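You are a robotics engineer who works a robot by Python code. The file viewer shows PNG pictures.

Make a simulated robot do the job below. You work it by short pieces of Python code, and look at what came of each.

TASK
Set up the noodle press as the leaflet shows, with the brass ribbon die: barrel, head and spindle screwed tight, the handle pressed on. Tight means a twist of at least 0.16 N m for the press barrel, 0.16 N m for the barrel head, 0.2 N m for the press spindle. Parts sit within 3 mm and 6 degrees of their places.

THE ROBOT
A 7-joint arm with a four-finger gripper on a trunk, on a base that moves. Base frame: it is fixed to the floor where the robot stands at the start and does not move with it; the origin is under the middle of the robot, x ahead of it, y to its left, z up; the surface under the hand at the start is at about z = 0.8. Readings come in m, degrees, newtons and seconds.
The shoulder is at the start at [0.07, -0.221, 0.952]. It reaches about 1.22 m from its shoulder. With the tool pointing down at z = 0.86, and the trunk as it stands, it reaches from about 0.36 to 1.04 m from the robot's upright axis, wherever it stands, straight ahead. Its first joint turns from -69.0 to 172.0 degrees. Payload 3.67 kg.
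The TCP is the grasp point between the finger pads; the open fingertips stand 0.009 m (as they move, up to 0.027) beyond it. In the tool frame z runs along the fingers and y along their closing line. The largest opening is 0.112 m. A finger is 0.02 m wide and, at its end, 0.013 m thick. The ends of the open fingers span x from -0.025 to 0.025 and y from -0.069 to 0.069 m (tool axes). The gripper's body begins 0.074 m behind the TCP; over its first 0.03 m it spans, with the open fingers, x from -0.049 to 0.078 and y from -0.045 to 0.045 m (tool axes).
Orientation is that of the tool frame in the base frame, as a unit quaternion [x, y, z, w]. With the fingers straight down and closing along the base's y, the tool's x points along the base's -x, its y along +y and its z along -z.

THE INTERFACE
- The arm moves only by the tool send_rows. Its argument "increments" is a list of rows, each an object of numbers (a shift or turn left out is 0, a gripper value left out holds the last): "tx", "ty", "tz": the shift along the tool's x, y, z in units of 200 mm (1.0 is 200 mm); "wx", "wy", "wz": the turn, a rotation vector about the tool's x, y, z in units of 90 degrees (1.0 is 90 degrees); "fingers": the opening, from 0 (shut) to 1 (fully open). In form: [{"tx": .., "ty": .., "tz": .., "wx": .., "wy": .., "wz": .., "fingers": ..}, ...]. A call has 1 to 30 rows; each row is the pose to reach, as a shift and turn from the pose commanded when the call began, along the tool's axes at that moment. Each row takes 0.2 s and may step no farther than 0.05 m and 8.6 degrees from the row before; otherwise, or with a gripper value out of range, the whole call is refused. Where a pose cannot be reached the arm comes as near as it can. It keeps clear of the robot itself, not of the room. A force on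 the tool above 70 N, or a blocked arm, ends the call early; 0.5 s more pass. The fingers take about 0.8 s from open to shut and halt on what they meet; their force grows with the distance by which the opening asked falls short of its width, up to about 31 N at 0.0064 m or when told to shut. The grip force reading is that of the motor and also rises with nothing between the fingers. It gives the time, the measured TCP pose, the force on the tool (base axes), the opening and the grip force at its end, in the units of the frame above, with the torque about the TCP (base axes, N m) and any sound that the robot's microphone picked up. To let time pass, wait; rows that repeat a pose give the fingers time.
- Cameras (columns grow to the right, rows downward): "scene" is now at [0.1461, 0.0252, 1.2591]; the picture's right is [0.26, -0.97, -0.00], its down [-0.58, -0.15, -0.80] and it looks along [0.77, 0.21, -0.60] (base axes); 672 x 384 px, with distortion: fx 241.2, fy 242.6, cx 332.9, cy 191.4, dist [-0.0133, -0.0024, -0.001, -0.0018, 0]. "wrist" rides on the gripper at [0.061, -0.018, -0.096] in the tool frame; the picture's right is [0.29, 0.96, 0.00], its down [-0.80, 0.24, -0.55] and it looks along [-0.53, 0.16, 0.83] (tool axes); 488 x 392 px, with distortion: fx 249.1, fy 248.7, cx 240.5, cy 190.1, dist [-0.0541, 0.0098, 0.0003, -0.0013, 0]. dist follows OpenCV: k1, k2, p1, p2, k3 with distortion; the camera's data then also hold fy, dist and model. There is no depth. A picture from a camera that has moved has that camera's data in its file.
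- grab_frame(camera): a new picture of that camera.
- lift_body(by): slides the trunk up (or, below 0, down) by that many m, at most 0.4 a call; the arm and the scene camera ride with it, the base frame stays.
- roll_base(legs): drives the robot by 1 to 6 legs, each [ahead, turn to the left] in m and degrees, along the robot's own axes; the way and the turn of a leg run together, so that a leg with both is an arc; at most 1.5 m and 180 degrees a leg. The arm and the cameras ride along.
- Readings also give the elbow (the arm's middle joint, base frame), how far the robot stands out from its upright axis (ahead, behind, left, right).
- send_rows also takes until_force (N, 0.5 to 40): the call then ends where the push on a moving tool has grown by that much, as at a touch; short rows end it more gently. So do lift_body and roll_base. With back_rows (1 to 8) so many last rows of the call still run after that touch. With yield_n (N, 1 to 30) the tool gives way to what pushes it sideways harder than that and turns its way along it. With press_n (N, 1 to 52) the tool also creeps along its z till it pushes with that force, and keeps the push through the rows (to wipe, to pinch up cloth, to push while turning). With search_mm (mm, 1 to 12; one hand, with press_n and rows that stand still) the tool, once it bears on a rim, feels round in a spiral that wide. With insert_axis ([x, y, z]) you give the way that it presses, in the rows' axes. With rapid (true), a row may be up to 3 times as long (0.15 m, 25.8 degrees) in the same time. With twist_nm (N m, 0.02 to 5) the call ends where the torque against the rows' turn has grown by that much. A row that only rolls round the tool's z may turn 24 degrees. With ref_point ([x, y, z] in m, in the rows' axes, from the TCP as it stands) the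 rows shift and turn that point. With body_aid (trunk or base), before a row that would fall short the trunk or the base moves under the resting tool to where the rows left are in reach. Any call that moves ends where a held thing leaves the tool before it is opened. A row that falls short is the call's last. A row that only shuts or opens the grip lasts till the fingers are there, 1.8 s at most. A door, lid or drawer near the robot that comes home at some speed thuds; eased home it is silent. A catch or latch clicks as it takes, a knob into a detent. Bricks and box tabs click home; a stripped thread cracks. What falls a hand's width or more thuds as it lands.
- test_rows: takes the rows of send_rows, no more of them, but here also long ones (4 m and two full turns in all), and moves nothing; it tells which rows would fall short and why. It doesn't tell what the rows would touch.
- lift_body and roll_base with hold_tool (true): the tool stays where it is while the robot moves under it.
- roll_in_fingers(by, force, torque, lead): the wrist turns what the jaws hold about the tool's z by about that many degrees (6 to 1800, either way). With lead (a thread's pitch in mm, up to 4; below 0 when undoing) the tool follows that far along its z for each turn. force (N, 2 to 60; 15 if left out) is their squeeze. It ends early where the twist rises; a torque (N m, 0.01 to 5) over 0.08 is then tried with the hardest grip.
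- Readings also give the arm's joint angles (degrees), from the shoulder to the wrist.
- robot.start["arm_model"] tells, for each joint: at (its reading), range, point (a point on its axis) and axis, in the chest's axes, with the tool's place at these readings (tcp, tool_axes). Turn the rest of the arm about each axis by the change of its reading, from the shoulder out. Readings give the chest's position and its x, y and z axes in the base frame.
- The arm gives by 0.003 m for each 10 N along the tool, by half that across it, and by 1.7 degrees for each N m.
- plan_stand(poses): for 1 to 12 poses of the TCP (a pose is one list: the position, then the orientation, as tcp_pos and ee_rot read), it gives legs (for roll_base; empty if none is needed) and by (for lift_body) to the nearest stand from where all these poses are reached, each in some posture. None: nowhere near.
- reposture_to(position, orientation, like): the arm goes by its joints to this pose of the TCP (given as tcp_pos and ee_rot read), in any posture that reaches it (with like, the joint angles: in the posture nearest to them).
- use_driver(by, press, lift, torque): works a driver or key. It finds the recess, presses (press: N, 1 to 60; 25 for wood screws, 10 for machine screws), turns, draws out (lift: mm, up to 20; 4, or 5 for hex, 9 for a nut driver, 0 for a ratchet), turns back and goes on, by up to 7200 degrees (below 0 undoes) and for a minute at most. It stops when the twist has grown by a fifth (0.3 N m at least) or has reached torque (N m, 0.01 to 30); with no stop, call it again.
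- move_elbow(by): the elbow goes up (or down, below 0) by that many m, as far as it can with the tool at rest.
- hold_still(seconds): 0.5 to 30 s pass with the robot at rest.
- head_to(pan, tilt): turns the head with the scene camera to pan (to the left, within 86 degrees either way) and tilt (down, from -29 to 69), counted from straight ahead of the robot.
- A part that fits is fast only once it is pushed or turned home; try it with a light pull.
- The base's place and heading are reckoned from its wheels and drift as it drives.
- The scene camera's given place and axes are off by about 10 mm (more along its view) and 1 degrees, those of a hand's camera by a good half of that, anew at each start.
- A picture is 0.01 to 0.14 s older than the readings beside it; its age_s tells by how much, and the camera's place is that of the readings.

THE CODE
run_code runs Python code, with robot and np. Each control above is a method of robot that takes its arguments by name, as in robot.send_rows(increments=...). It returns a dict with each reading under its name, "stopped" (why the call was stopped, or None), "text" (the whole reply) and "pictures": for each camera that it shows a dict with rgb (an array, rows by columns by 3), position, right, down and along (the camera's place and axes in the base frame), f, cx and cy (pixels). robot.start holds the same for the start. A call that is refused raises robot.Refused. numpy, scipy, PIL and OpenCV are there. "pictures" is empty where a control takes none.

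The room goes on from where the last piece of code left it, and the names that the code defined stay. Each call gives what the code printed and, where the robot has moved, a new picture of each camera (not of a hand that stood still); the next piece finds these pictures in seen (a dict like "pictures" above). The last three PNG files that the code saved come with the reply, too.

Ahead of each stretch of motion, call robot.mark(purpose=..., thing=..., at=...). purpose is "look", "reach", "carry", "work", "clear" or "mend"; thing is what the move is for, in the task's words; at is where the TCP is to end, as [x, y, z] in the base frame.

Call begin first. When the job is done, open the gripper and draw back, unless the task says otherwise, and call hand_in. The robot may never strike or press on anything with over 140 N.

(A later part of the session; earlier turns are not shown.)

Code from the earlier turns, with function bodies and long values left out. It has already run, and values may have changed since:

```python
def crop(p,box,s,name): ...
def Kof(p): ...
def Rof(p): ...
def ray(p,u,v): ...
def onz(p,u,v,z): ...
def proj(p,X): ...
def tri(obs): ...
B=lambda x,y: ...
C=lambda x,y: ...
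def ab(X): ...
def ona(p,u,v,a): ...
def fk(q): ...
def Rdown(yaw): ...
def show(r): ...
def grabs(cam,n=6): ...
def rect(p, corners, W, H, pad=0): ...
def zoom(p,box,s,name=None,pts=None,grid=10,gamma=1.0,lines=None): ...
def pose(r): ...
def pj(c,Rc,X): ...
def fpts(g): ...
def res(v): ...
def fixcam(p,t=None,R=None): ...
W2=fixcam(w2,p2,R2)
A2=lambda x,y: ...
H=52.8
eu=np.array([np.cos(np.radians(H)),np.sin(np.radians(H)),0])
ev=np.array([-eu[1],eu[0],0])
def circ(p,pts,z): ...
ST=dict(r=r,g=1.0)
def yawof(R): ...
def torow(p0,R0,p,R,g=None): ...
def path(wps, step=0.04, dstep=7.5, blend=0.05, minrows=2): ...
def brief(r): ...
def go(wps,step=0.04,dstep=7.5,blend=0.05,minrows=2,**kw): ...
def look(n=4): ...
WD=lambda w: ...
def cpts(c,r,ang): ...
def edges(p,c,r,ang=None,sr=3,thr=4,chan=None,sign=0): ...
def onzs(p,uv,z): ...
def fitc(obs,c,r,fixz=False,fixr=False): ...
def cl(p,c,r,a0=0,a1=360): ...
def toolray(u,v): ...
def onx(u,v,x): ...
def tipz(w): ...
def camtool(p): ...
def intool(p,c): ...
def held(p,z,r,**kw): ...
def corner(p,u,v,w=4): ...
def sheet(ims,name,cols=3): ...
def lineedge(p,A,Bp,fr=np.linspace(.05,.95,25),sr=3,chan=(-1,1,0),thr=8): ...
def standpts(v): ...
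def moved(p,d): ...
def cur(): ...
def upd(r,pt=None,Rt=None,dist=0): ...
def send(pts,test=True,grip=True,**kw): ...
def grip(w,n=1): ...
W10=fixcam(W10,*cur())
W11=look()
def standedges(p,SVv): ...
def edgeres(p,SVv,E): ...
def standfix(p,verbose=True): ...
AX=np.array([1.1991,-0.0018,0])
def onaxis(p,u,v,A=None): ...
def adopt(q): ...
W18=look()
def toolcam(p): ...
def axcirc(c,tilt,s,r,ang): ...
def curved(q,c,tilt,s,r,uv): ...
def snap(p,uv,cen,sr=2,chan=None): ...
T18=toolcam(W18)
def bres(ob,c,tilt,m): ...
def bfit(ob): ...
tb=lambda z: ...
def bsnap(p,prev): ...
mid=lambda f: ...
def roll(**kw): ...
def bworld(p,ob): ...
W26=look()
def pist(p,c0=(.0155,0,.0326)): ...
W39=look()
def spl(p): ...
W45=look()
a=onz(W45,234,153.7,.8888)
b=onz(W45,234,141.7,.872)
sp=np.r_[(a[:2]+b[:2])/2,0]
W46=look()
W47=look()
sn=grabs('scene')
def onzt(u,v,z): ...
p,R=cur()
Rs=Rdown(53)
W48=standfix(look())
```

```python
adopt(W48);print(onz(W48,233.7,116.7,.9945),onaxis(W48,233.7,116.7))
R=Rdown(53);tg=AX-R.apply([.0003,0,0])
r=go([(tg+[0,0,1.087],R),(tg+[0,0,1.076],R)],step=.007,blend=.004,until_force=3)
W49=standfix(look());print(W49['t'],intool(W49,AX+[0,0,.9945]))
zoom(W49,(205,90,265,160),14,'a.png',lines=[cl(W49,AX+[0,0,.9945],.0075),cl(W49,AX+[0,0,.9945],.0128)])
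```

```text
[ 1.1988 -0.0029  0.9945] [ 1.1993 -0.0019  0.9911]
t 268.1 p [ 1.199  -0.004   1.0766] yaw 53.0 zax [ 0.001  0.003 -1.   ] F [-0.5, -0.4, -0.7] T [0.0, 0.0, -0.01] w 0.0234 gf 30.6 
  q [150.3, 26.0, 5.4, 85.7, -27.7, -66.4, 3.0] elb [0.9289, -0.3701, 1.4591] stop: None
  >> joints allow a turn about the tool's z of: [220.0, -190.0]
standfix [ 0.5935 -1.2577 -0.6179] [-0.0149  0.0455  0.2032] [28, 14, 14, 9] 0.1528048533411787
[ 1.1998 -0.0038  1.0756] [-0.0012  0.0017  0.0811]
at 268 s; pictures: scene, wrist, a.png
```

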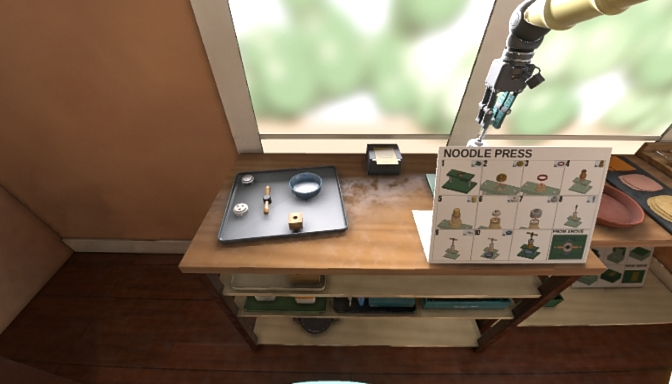

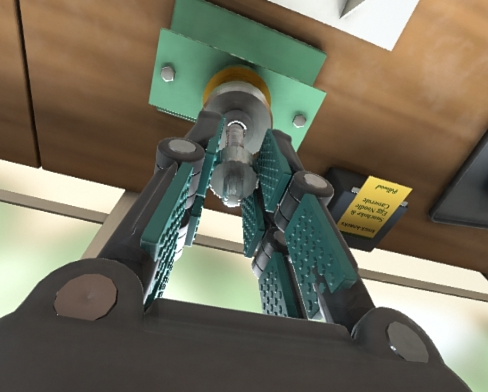

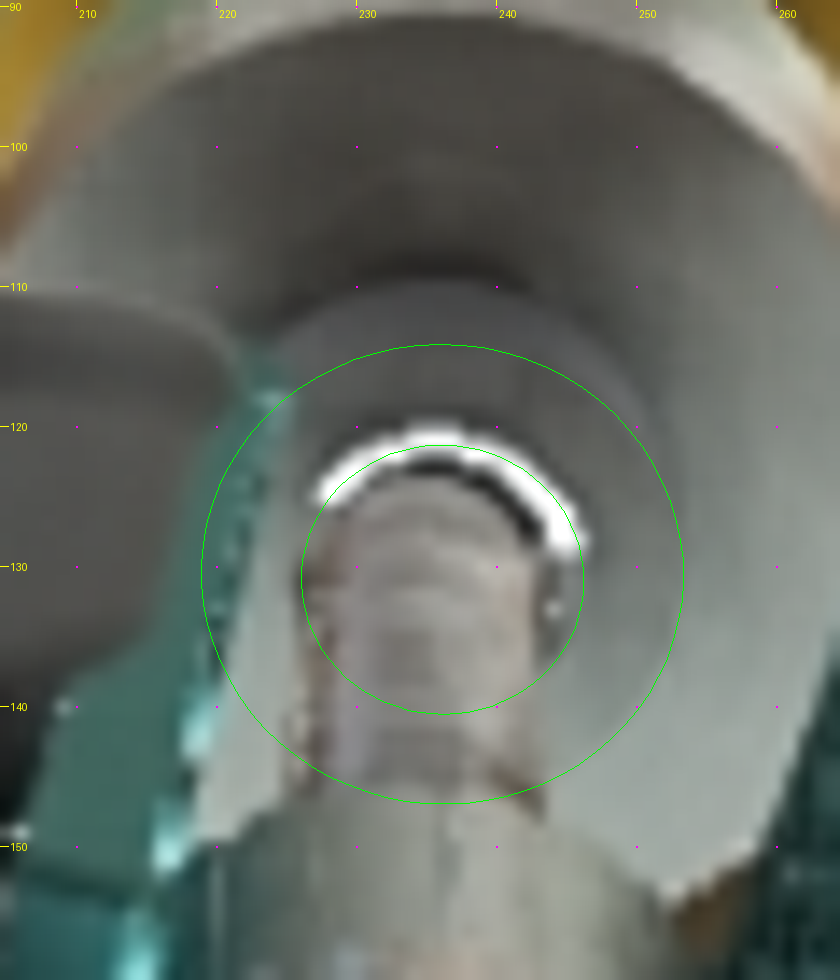

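```python
adopt(W49);p,R=cur();g=ST['g']
d=onzt(235.9,129.4,.082)-[.0003,0,0];d[2]=0;print(d)
t2=p+.75*R.apply(d);t2[2]=0
r=send([(t2+[0,0,z],R,g) for z in(1.075,1.073,1.070,1.067,1.064,1.061,1.058,1.055,1.052,1.049,1.046)],until_force=6)
W50=standfix(look());print(W50['t'],intool(W50,AX+[0,0,.9935]))
zoom(W50,(205,90,265,220),8,'a.png',lines=[cl(W50,AX+[0,0,.9935],.0075),cl(W50,AX+[0,0,.9935],.0128)])
```

```text
[-0.0006  0.0012  0.    ]
t 269.4 p [ 1.1994 -0.0027  1.0719] yaw 53.0 zax [ 0.002  0.001 -1.   ] F [-1.6, -1.1, -1.4] T [-0.03, 0.04, -0.02] w 0.0234 gf 30.7 
  q [150.0, 25.9, 5.3, 85.7, -27.6, -66.0, 3.0] elb [0.9312, -0.3699, 1.4596] stop: stopped in row 4: the force on the tool changed by as much as was asked; the commanded pose now lies on the row's line, as far along as the tool got
  >> joints allow a turn about the tool's z of: [220.0, -190.0]
  >> stopped in row 4: the force on the tool changed by as much as was asked; the commanded pose now lies on the row's line, as far along as the tool got
standfix [0.0548 0.2443 0.2458] [-0.0101  0.073   0.1598] [30, 14, 14, 11] 0.23238397618458506
[ 1.1995 -0.0025  1.0721] [-0.0003  0.0006  0.0786]
at 269 s; pictures: scene, wrist, a.png
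```

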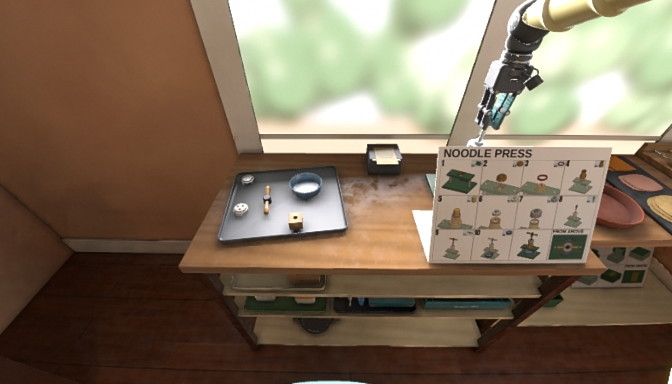

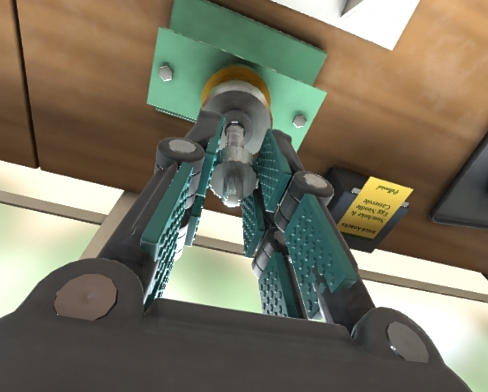

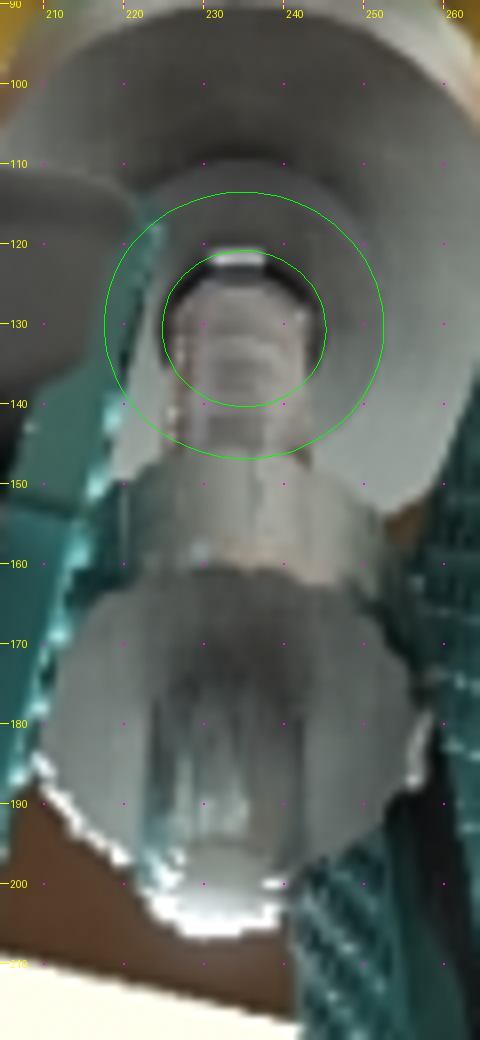

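```python
adopt(W50);p,R=cur();g=ST['g']
t2=p+R.apply([.0008,0,0]);t2[2]=0
r=send([(t2+[0,0,z],R,g) for z in(1.072,1.070,1.068,1.066,1.064,1.061,1.058,1.055,1.052,1.049)],until_force=8)
W51=standfix(look());print(W51['t'],intool(W51,AX+[0,0,.9935]))
zoom(W51,(205,100,265,160),14,'a.png',lines=[cl(W51,AX+[0,0,.9935],.0128)])
```

```text
t 270.6 p [ 1.1993 -0.0029  1.0719] yaw 53.0 zax [ 0.003  0.004 -1.   ] F [0.5, 1.8, -1.4] T [0.05, 0.0, -0.03] w 0.0234 gf 30.7 
  q [150.1, 25.9, 5.3, 85.9, -27.6, -65.8, 3.0] elb [0.9286, -0.3692, 1.4598] stop: stopped in row 3: the force on the tool changed by as much as was asked; the commanded pose now lies on the row's line, as far along as the tool got
  >> joints allow a turn about the tool's z of: [220.0, -190.0]
  >> stopped in row 3: the force on the tool changed by as much as was asked; the commanded pose now lies on the row's line, as far along as the tool got
standfix [0.1958 0.4785 0.3478] [-0.004   0.0606  0.0954] [29, 14, 14, 9] 0.22121075308253316
[ 1.1995 -0.0024  1.0722] [-0.0002  0.0006  0.0787]
at 271 s; pictures: scene, wrist, a.png
```

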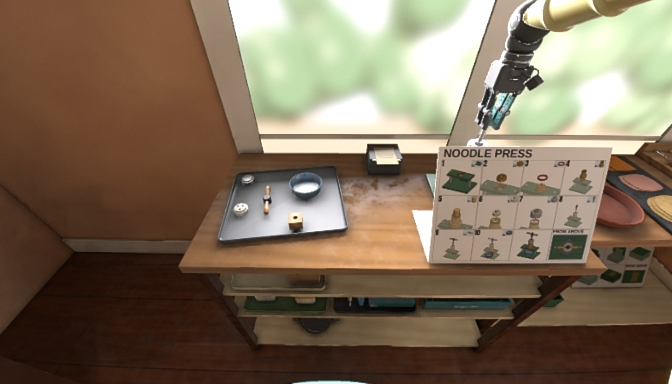

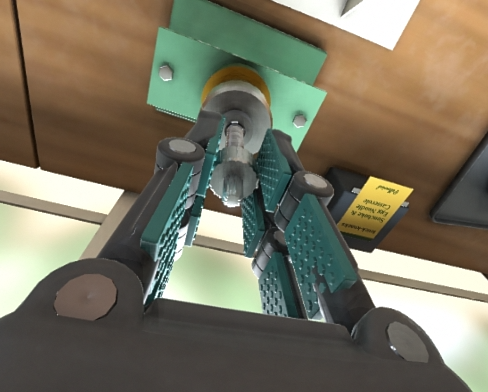

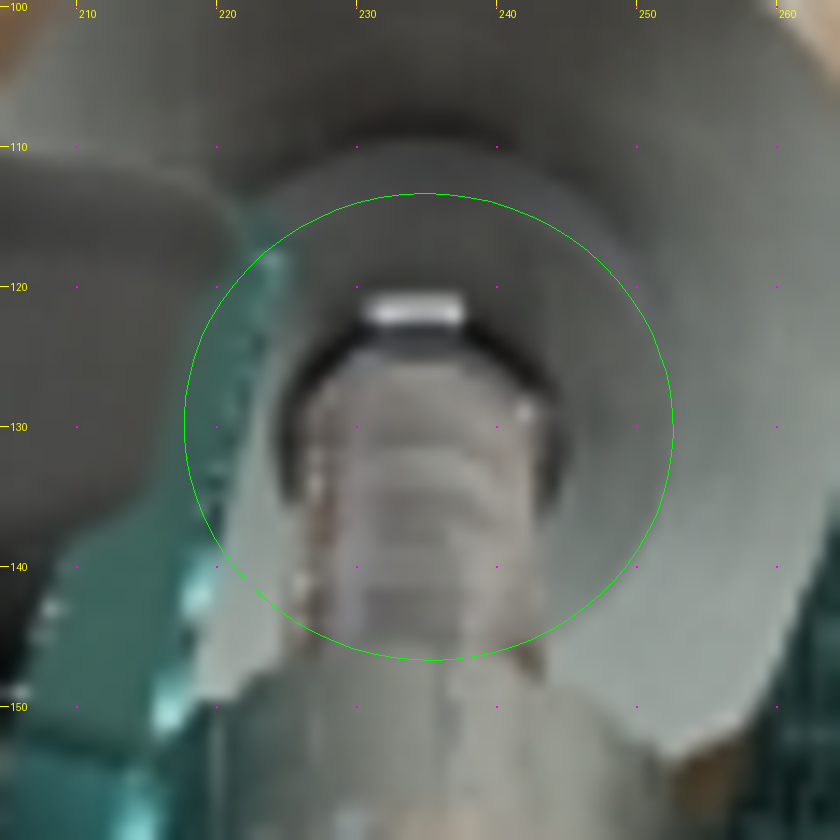

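```python
adopt(W51)
robot.mark(purpose="work",thing="press spindle",at=[1.199,-0.002,1.056])
rows=[dict(wz=a/90) for a in np.arange(12,205,12)]
r=robot.send_rows(increments=rows,press_n=5,twist_nm=0.12);upd(r);brief(r)
W52=standfix(look());print(W52['t'],intool(W52,AX+[0,0,.9935]))
zoom(W52,(195,90,275,220),8,'a.png',lines=[cl(W52,AX+[0,0,.9935],.0128)])
```

```text
t 274.5 p [ 1.198  -0.0035  1.0695] yaw -151.0 zax [ 0.007  0.006 -1.   ] F [0.1, 3.7, 1.8] T [0.19, -0.13, 0.05] w 0.0234 gf 30.6 
  q [139.0, -10.3, -39.5, 86.2, 34.3, -67.9, 162.5] elb [0.7519, -0.1163, 1.4447] stop: None
  >> joints allow a turn about the tool's z of: [20.0, -360.0]
standfix [1.7079 2.4124 0.457 ] [ 0.0476 -0.0168  0.1208] [12, 14, 14, 5] 0.1705239943007331
[ 1.1997 -0.0011  1.07  ] [-0.0016  0.0005  0.0764]
at 274 s; pictures: scene, wrist, a.png
```

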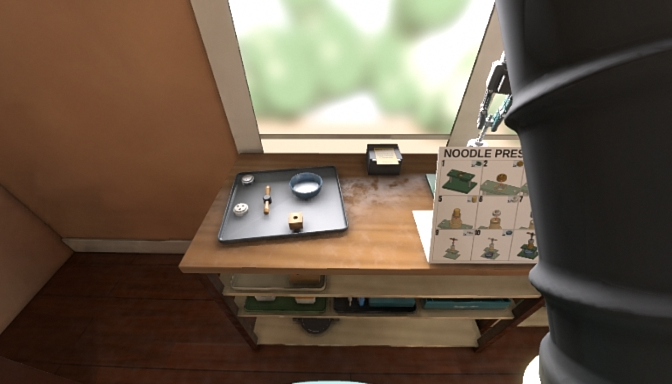

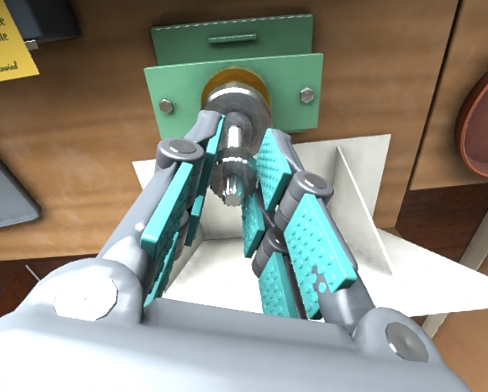

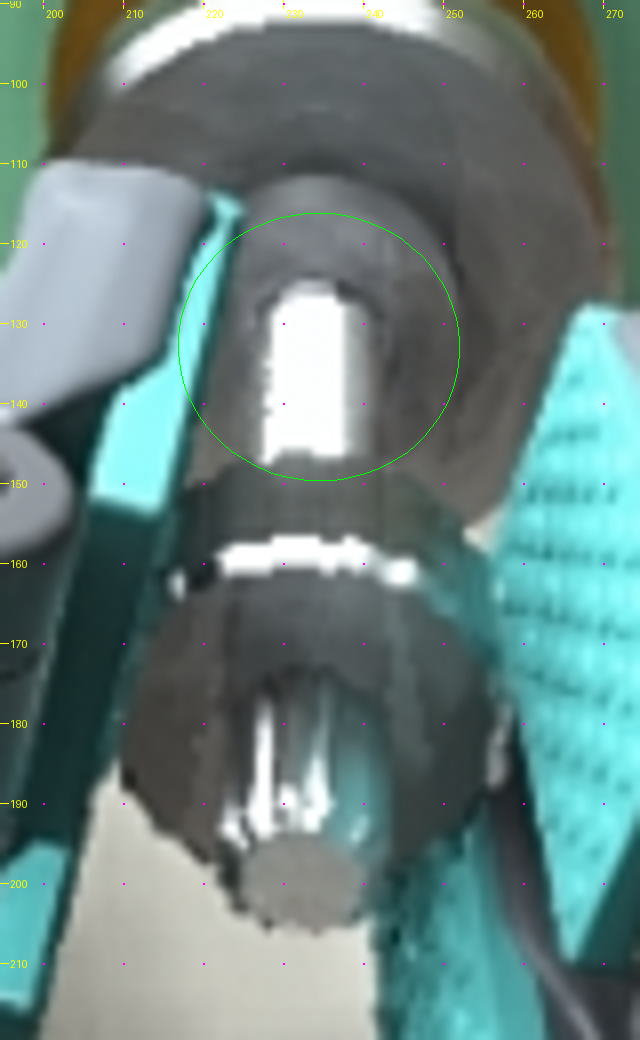

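```python
r=roll(by=720,force=15,torque=0.3,lead=3.5)
W53=standfix(look());print(W53['t'],intool(W53,AX+[0,0,.9935]))
zoom(W53,(195,90,275,220),8,'a.png',lines=[cl(W53,AX+[0,0,.9935],.0128)])
```

```text
t 319.1 p [ 1.1976 -0.0031  1.0636] yaw -151.9 zax [-0.001  0.004 -1.   ] F [0.0, -0.1, 0.9] T [0.0, 0.04, -0.01] w 0.0355 gf 0.1 
  q [137.9, -11.1, -40.8, 86.3, 36.2, -68.6, 162.1] elb [0.7516, -0.1048, 1.4352] stop: None
  >> mean force: [0.25, -0.37, -0.4]
  >> fingers rolled: 720.0
  >> strokes: 5
standfix [1.3189 1.6468 0.4239] [0.07   0.017  0.5255] [10, 13, 13, 5] 0.15098008509536812
[ 1.1989 -0.0015  1.064 ] [-0.0001  0.0008  0.0705]
at 319 s; pictures: scene, wrist, a.png
```

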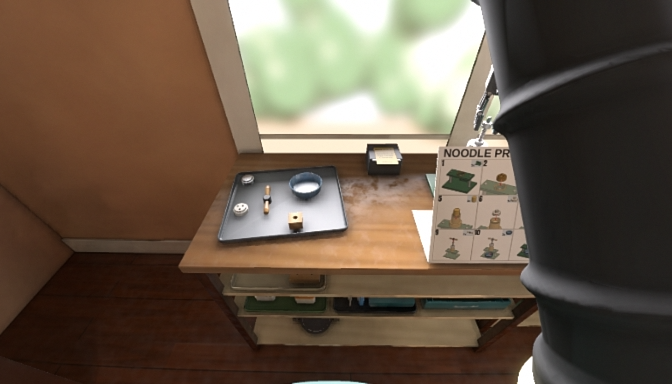

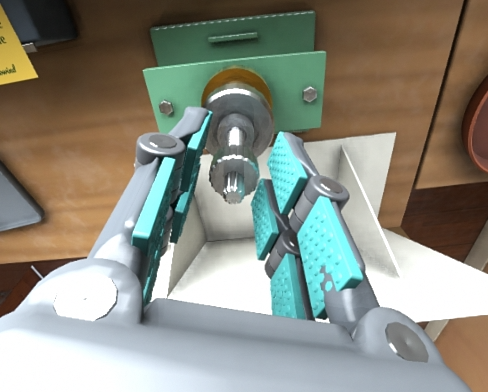

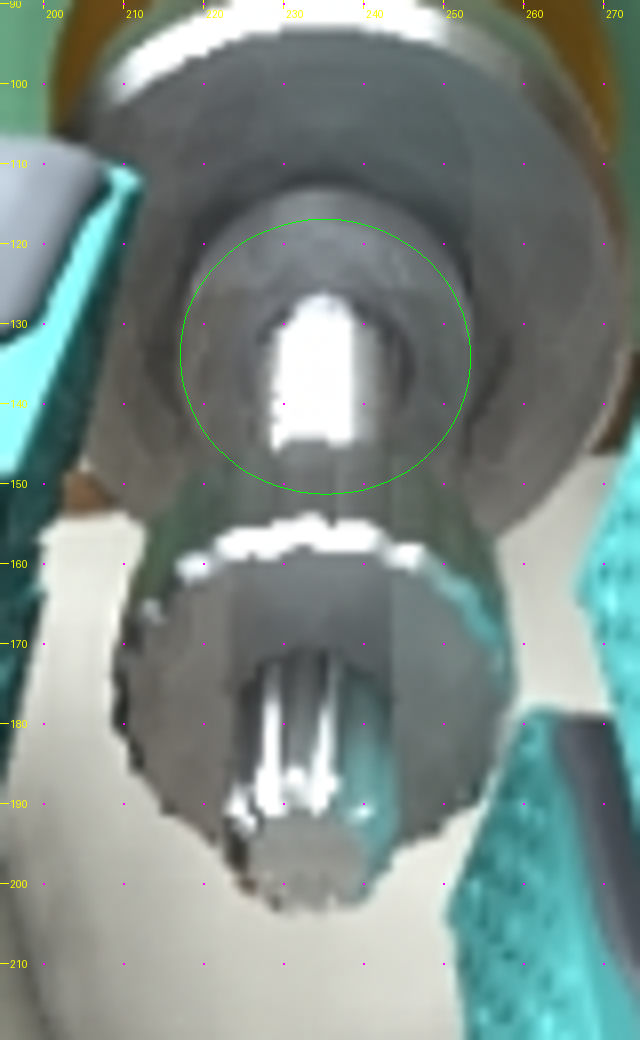

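```python
r=roll(by=1080,force=15,torque=0.3,lead=4.0)
W54=standfix(look());print(W54['t'],intool(W54,AX+[0,0,.9935]))
zoom(W54,(195,90,275,220),8,'a.png',lines=[cl(W54,AX+[0,0,.9935],.0128)])
```

```text
t 367.9 p [ 1.1972 -0.0033  1.0592] yaw -3.6 zax [-0.012 -0.002 -1.   ] F [-0.9, 0.4, 0.3] T [0.01, -0.01, -0.02] w 0.0355 gf 0.1 
  q [148.6, 13.0, -9.7, 85.9, -6.2, -61.6, 44.3] elb [0.8687, -0.2872, 1.4804] stop: the twist at the wrist rose to the torque asked for
  >> mean force: [0.12, -0.31, 0.3]
  >> fingers rolled: 543.0
  >> strokes: 6
  >> stopped: the twist at the wrist rose to the torque asked for
standfix [ -1.5414   4.2923 -18.0322] [-0.0127 -0.0071  0.4547] [30, 0, 14, 8] 0.23100255019470253
[1.1957 0.001  1.0412] [-0.0041 -0.0025  0.0476]
at 368 s; pictures: scene, wrist, a.png
```

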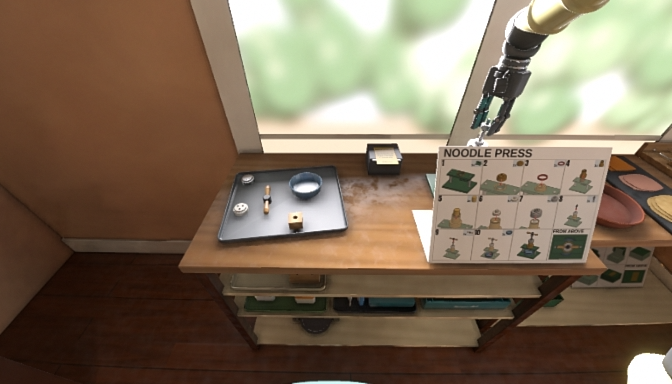

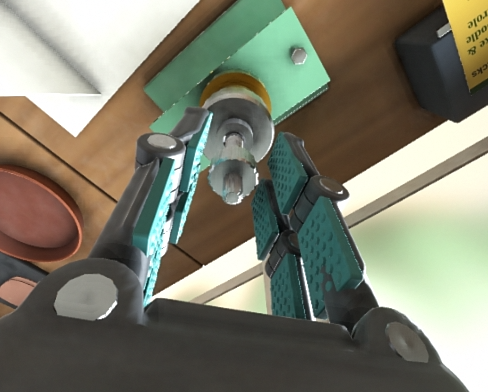

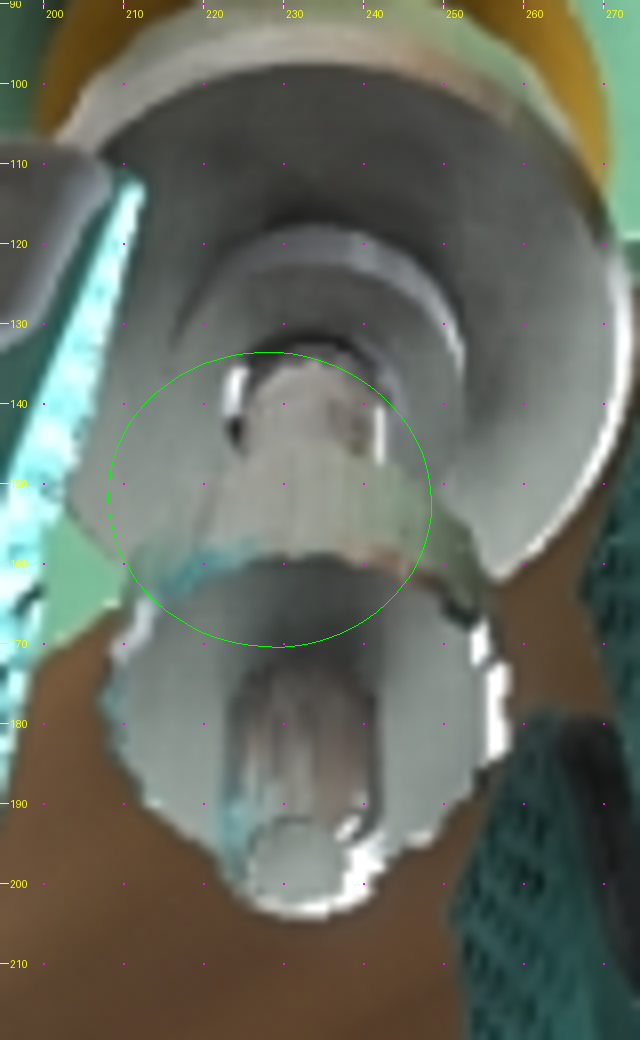

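```python
W54=fixcam(W54,*cur())
hub,e=tri([(W39,185,237),(W10,135,50),(W2,300.3,151.5)]);print(hub,e)
hubl=lambda p:[cl(p,hub,.012)]
sheet([zoom(W39,(150,155,230,285),6,lines=hubl(W39)),zoom(W11,(40,0,170,190),4,lines=hubl(W11)),zoom(W2,(275,110,325,190),10,lines=hubl(W2))],'a.png')
a=onz(W2,308,120,.816);b=onz(W2,291.7,179,.816);print(a,b,np.linalg.norm(b-a),np.degrees(np.arctan2(*(b-a)[[1,0]])))
a=onz(W39,187.3,174.5,.816);b=onz(W39,186.3,275,.816);print(a,b,np.linalg.norm(b-a),np.degrees(np.arctan2(*(b-a)[[1,0]])))
```

```text
[0.634  0.3467 0.8252] [0.0006, 0.0012, 0.0008]
[0.6069 0.2963 0.816 ] [0.6646 0.406  0.816 ] 0.12393676231480574 62.22048916959703
[0.6056 0.2928 0.816 ] [0.6671 0.4079 0.816 ] 0.13050086134011682 61.8843201519231
at 368 s; pictures: a.png
```

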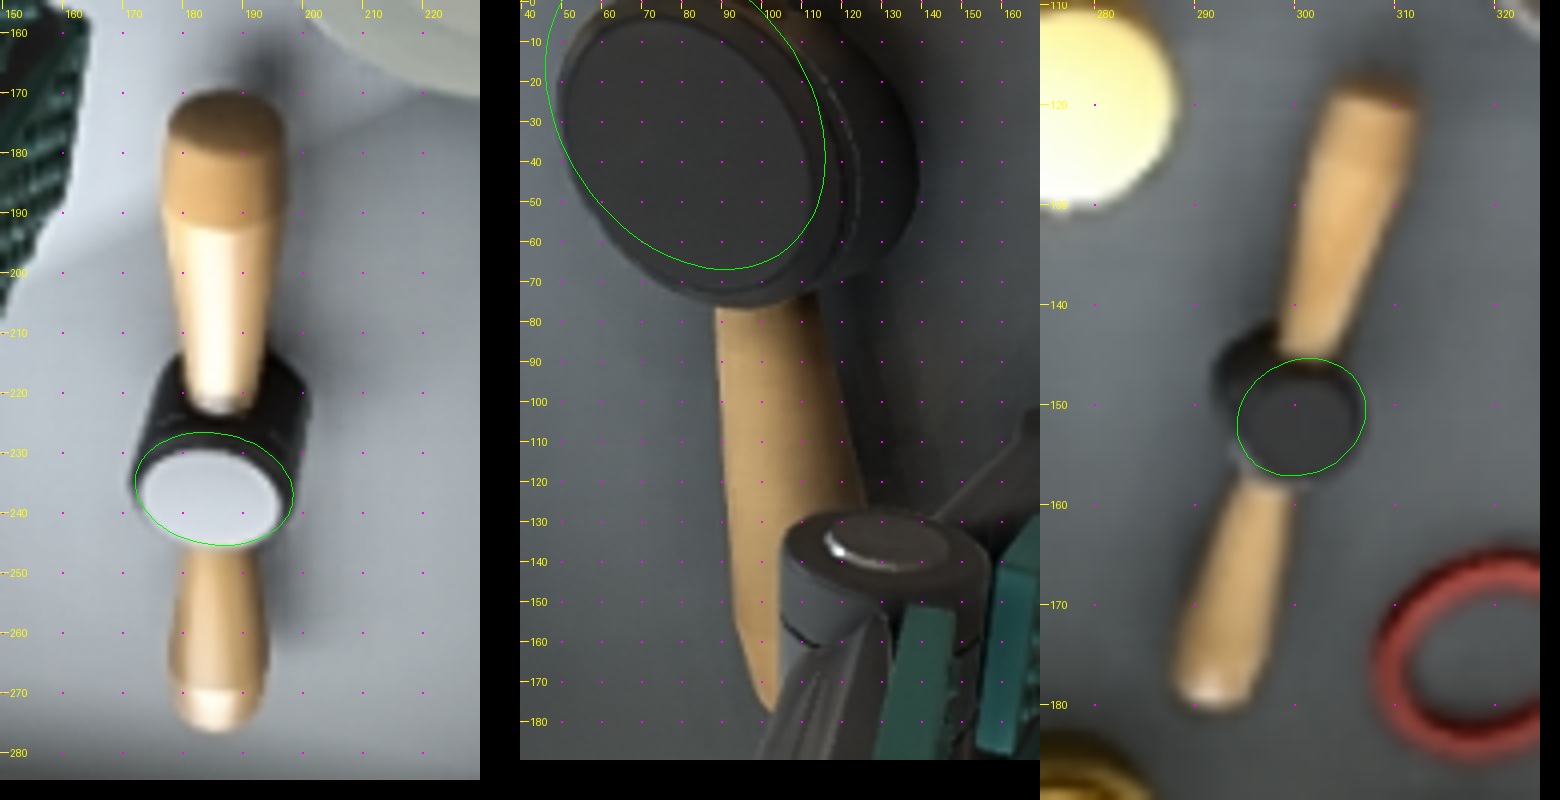

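```python
p,R=cur();hub=np.array([.6345,.3475,.8255]);YH=62
robot.mark(purpose="reach",thing="handle",at=[0.6345,0.3475,0.836])
r=go([(p+[0,0,.058],R),(p+[0,0,.06]+.18*ev,Rdown(12),WD(.045)),(hub+[0,0,.17]-.12*ev,Rdown(55)),(hub+[0,0,.06],Rdown(YH))],step=.045,dstep=8.3,blend=.05)
W55=look();zoom(W55,(180,30,290,230),6,'a.png',gamma=.7,lines=[cl(W55,hub,.011)])
```

```text
t 372.5 p [0.6346 0.3469 0.886 ] yaw 61.8 zax [ 0.001 -0.002 -1.   ] F [0.2, -0.8, -0.5] T [-0.02, 0.01, -0.02] w 0.0453 gf 0.1 
  q [132.2, -14.9, 35.8, 83.6, -22.1, -51.6, 40.0] elb [0.702, -0.0424, 1.3805] stop: None
  >> joints allow a turn about the tool's z of: [10.0, -240.0]
at 373 s; pictures: scene, wrist, a.png
```

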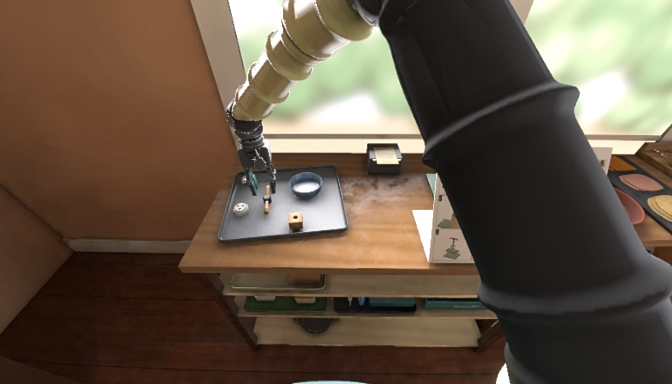

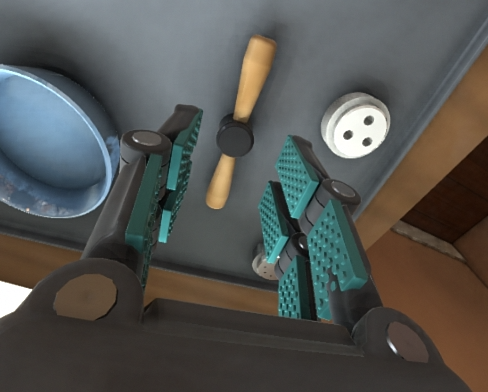

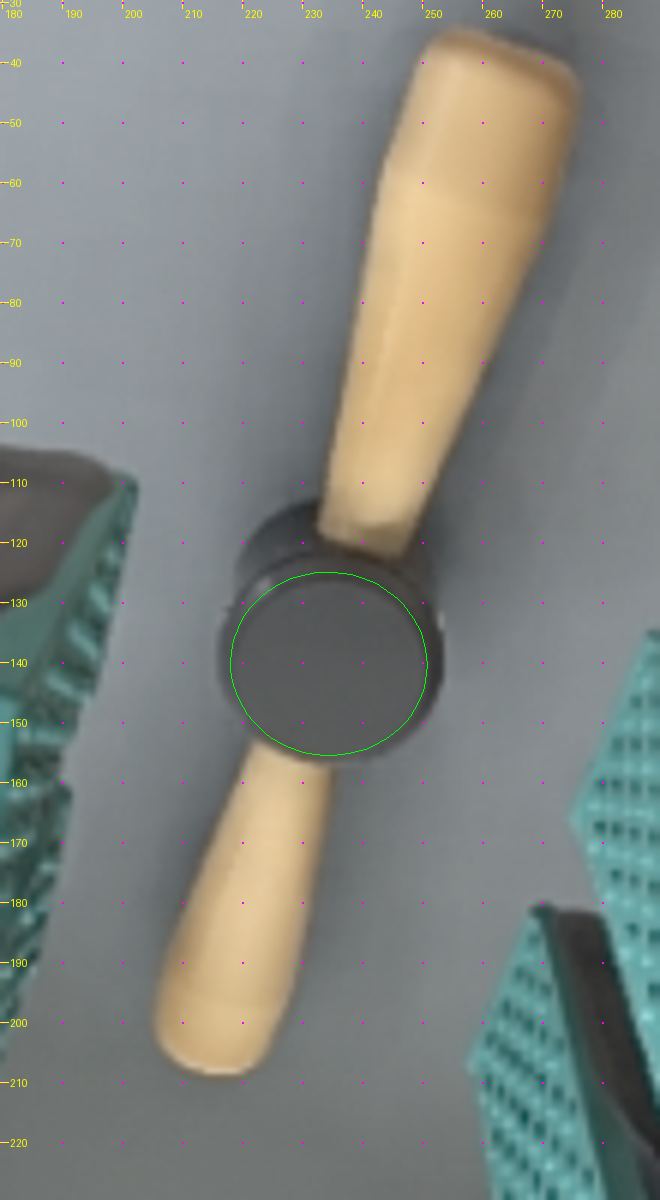

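```python
c=onz(W55,234.5,141,.8255);print(c)
a=onz(W55,263,39,.816);b=onz(W55,214.5,204,.816);ang=np.degrees(np.arctan2(*(b-a)[[1,0]]));print(a,b,ang)
R=Rdown(ang)
r=go([(np.r_[c[:2],.86],R),(np.r_[c[:2],.836],R,WD(.038))],step=.015,blend=.01)
W56=look();zoom(W56,(180,110,290,220),9,'a.png',gamma=.6,lines=[cl(W56,c,.011)]);print(intool(W56,c))
```

```text
[0.6345 0.3477 0.8255]
[0.6057 0.2927 0.816 ] [0.6638 0.4034 0.816 ] 62.32174212617901
t 374.2 p [0.6357 0.3488 0.8333] yaw 62.3 zax [-0.005 -0.003 -1.   ] F [-0.4, 0.4, -0.5] T [-0.03, 0.01, 0.03] w 0.038 gf 0.1 
  q [128.0, -15.5, 34.9, 83.3, -24.8, -48.4, 41.3] elb [0.7114, -0.0225, 1.3528] stop: None
  >> joints allow a turn about the tool's z of: [20.0, -240.0]
[0.0006 0.0002 0.0094]
at 374 s; pictures: scene, wrist, a.png
```

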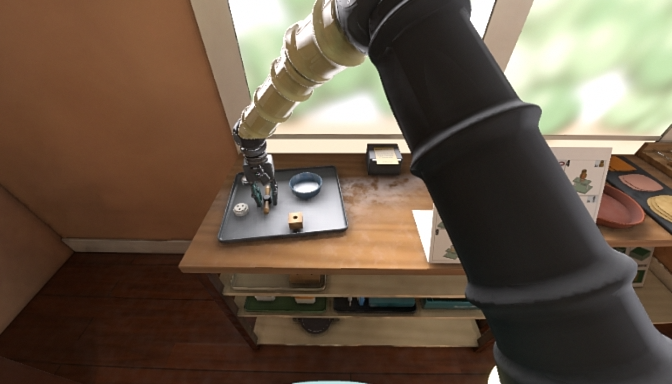

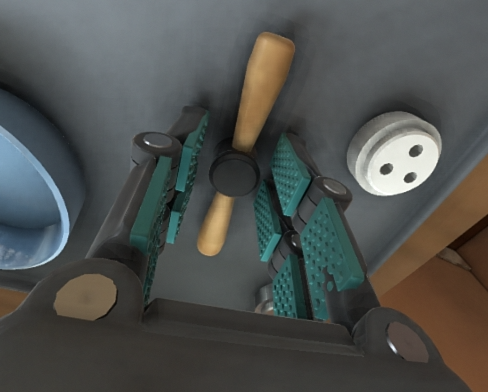

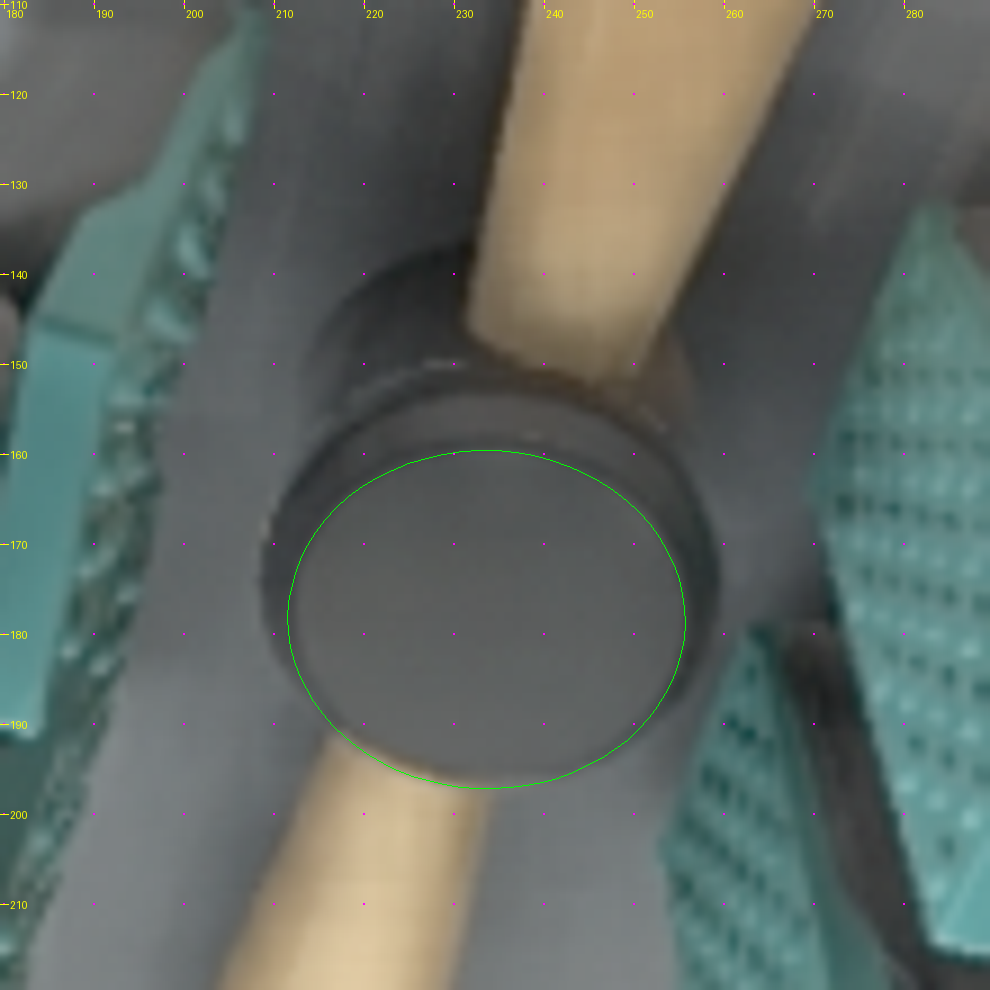

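```python
r=grip(0)
W57=look();zoom(W57,(180,20,310,270),4,'a.png',gamma=.6)
assert 0.02<r['grip_width']<0.028
robot.mark(purpose="carry",thing="handle",at=[1.199,-0.002,1.085])
p,R=cur();YP=50.3-90;Rs=Rdown(YP)
r=go([(p+[0,0,.09],None),(p+[0,0,.25]-.22*ev,Rdown(25)),(AX+[0,0,1.16]+.06*ev,Rdown(-30)),(AX+[0,0,1.127],Rs)],step=.04,blend=.06)
W58=look()
zoom(W58,(170,40,310,220),6,'b.png',gamma=.8,lines=[cl(W58,AX+[0,0,z],rr) for z,rr in[(.9855,.0267),(1.049,.0125),(1.065,.0035)]])
```

```text
t 374.8 p [0.6358 0.349  0.8335] yaw 62.3 zax [-0.004 -0.005 -1.   ] F [0.2, 0.2, 0.9] T [0.03, -0.03, -0.01] w 0.024 gf 30.7 
  q [128.0, -15.6, 34.9, 83.2, -24.8, -48.4, 41.3] elb [0.7106, -0.0227, 1.3489] stop: None
  >> mean force: [-0.34, 0.14, 0.39]
  >> joints allow a turn about the tool's z of: [20.0, -240.0]
t 380.4 p [1.1998 0.0003 1.1291] yaw -39.8 zax [-0.002  0.001 -1.   ] F [0.3, 0.8, -0.4] T [-0.01, -0.01, -0.01] w 0.024 gf 31.0 
  q [151.8, 14.9, -6.5, 81.8, -10.5, -68.4, 83.5] elb [0.8633, -0.3132, 1.495] stop: None
  >> joints allow a turn about the tool's z of: [120.0, -290.0]
at 380 s; pictures: scene, wrist, a.png, b.png
```

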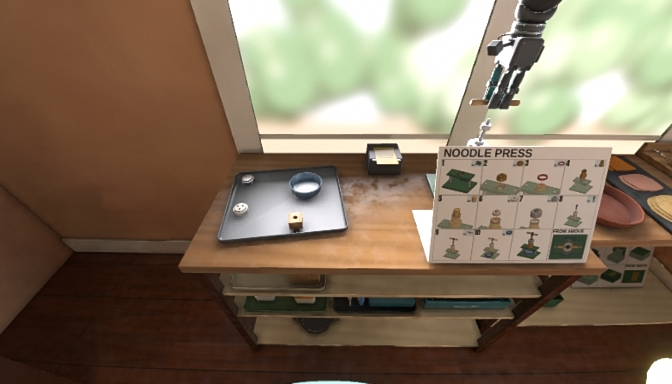

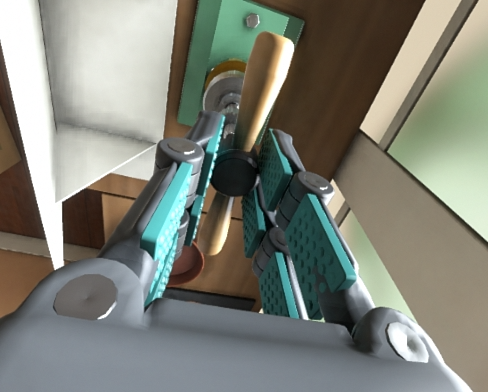

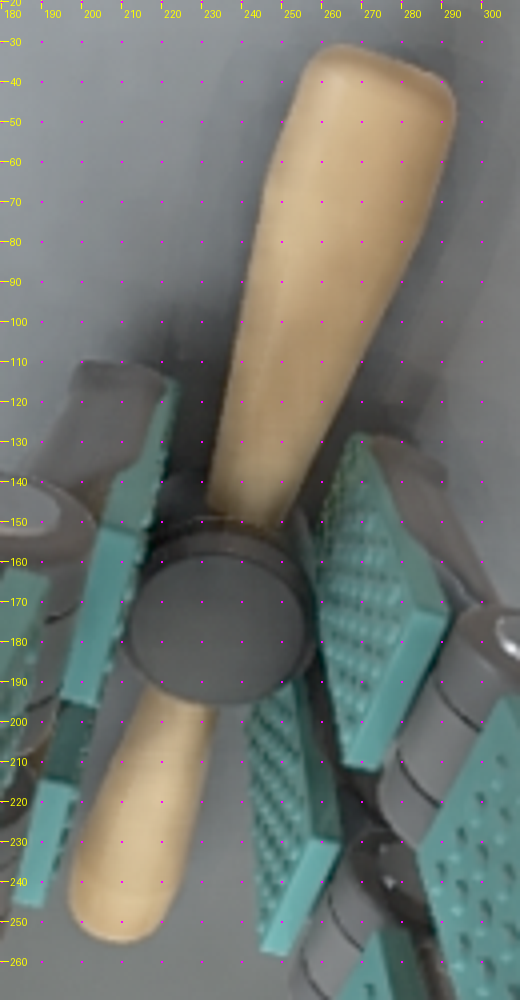

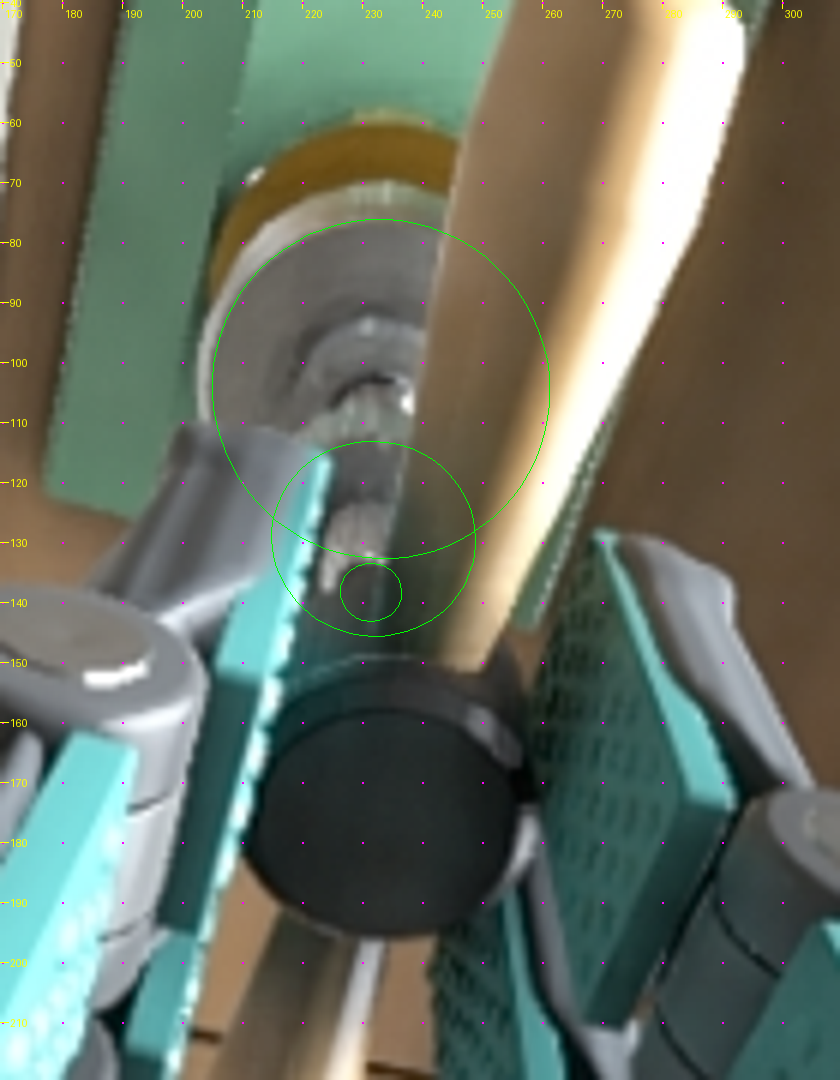

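```python
def hubtool(p):
    c=p['t']+p['R'].apply([.001,0,.009]);e=edges(p,c,.011,chan=[1,1,1],sr=3,thr=6)
    f=fitc([(p,e)],c,.011,fixr=True);return intool(p,f[0]),f[2],e
print(hubtool(W56)[:2],hubtool(W57)[:2],onzt(233.7,176.7,.0085),onzt(233.7,176.7,.0095))
def headfix(p):
    y=yawof(p['R']);c=AX+[0,0,.9855]
    e=edges(p,c,.0267,ang=np.arange(y+180-8,y+180+105,4)[::-1]*1.0,chan=[1,1,1],sign=1,sr=2.5,thr=5)
    e2=edges(p,c,.0267,ang=np.arange(y+180-100,y+180+8,4),chan=[1,1,1],sign=1,sr=2.5,thr=5)
    e=np.array([q for q in list(e)+list(e2) if q[0]<240 and q[1]<108])
    f=fitc([(p,e)],c,.0267,fixr=True,fixz=True);print('head',f,len(e));return f[0],e
hc,e=headfix(W58);print(intool(W58,hc),intool(W58,hc+[0,0,.0795]))
a=onzt(275,37,.0185);b=onzt(210,248,.0185);print('bar in tool',a,b,np.degrees(np.arctan2((a-b)[1],(a-b)[0])))
zoom(W58,(195,55,265,145),11,'a.png',e,gamma=.8)
```

```text
(array([0.0007, 0.0002, 0.0095]), 0.2) (array([ 0.0014, -0.0002,  0.0088]), 0.36) [ 0.0026 -0.0003  0.0085] [ 0.002  -0.0002  0.0095]
head (array([ 1.1991, -0.0027,  0.9855]), np.float64(0.0267), 0.04) 22
[-0.0014 -0.0024  0.1433] [-0.0013 -0.0024  0.0638]
bar in tool [ 0.0643 -0.0007  0.0185] [-0.0609  0.001   0.0185] -0.7828592576534238
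at 380 s; pictures: a.png
```

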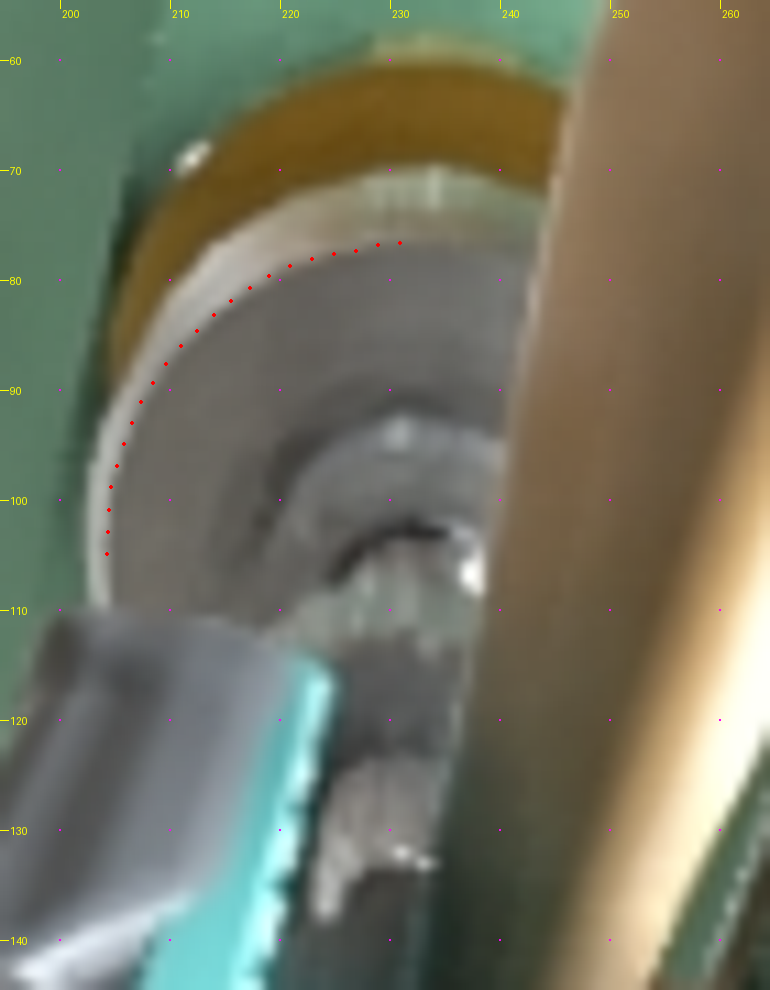

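```python
ST['pc']=cur()[0]+(AX-hc)*[1,1,0];ho=np.array([.0017,-.0002,0]);R=Rdown(YP-.8);tg=AX-R.apply(ho)
r=go([(tg+[0,0,1.115],R),(tg+[0,0,1.101],R)],step=.007,blend=.004,until_force=3)
W59=look();hc,e=headfix(W59);print(intool(W59,hc+[0,0,.0795]))
zoom(W59,(195,65,265,165),10,'a.png',e,gamma=.8)
```

```text
t 382.1 p [ 1.2004 -0.0053  1.0992] yaw -40.3 zax [-0.003 -0.001 -1.   ] F [0.2, 0.5, -0.6] T [0.01, -0.02, -0.01] w 0.024 gf 30.7 
  q [151.0, 15.1, -7.1, 84.0, -10.4, -65.3, 83.7] elb [0.87, -0.3112, 1.4892] stop: None
  >> joints allow a turn about the tool's z of: [130.0, -290.0]
head (array([ 1.1993, -0.0021,  0.9855]), np.float64(0.0267), 0.04) 19
[0.0019 0.0006 0.0353]
at 382 s; pictures: scene, wrist, a.png
```

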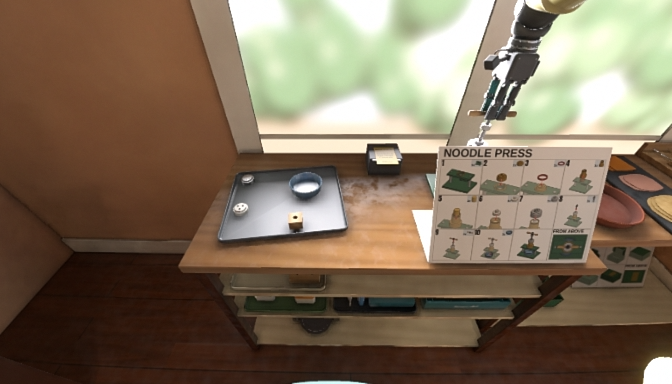

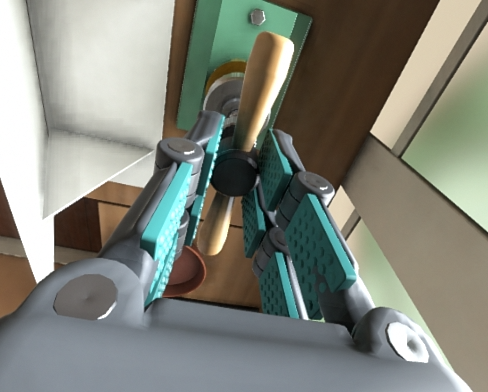

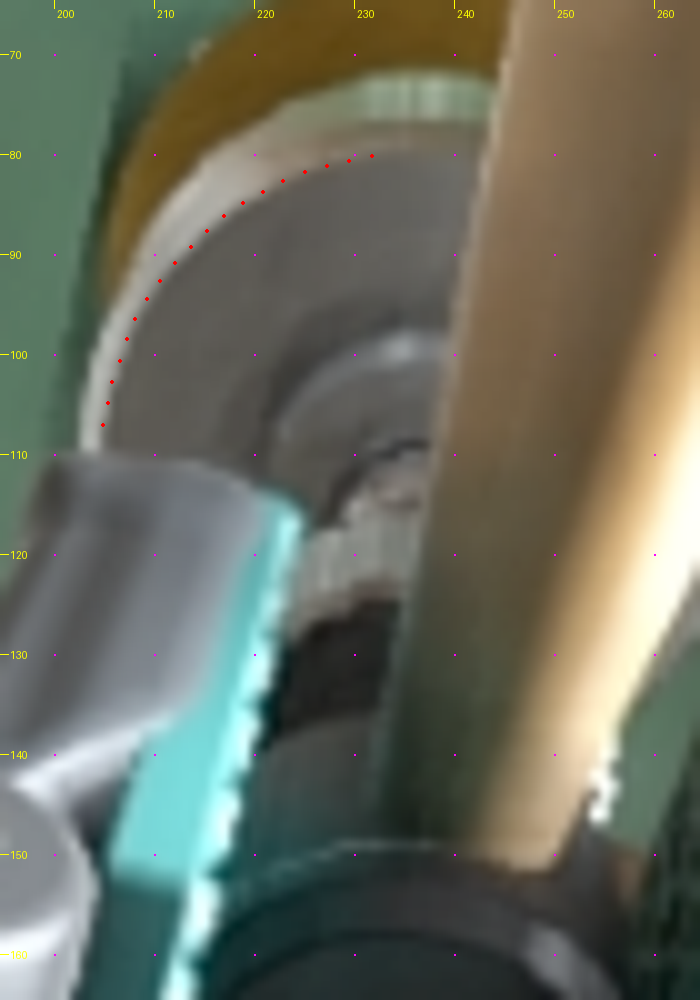

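```python
robot.mark(purpose="work",thing="handle",at=[1.2,-0.003,1.081])
p,R=cur();g=ST['g'];t2=p+R.apply([.0002,.0005,0]);z0=p[2];t2[2]=0
r=send([(t2+[0,0,z0-d],R,g) for d in np.arange(.002,.027,.002)],until_force=10)
W60=look();hc,e=headfix(W60);print(intool(W60,hc+[0,0,.0795]))
zoom(W60,(195,65,265,165),10,'a.png',e,gamma=.8)
```

```text
t 385.5 p [ 1.1996 -0.0042  1.08  ] yaw -40.2 zax [-0.003  0.003 -1.   ] F [-0.9, 0.0, 1.8] T [0.09, 0.05, -0.05] w 0.024 gf 30.8 
  q [150.1, 15.2, -7.3, 85.1, -10.1, -63.3, 83.6] elb [0.8712, -0.3056, 1.4839] stop: stopped in row 13: the force on the tool changed by as much as was asked; the commanded pose now lies on the row's line, as far along as the tool got
  >> joints allow a turn about the tool's z of: [130.0, -290.0]
  >> heard: snap
  >> stopped in row 13: the force on the tool changed by as much as was asked; the commanded pose now lies on the row's line, as far along as the tool got
head (array([ 1.1987, -0.0034,  0.9855]), np.float64(0.0267), 0.04) 17
[0.0011 0.     0.015 ]
at 386 s; pictures: scene, wrist, a.png
```

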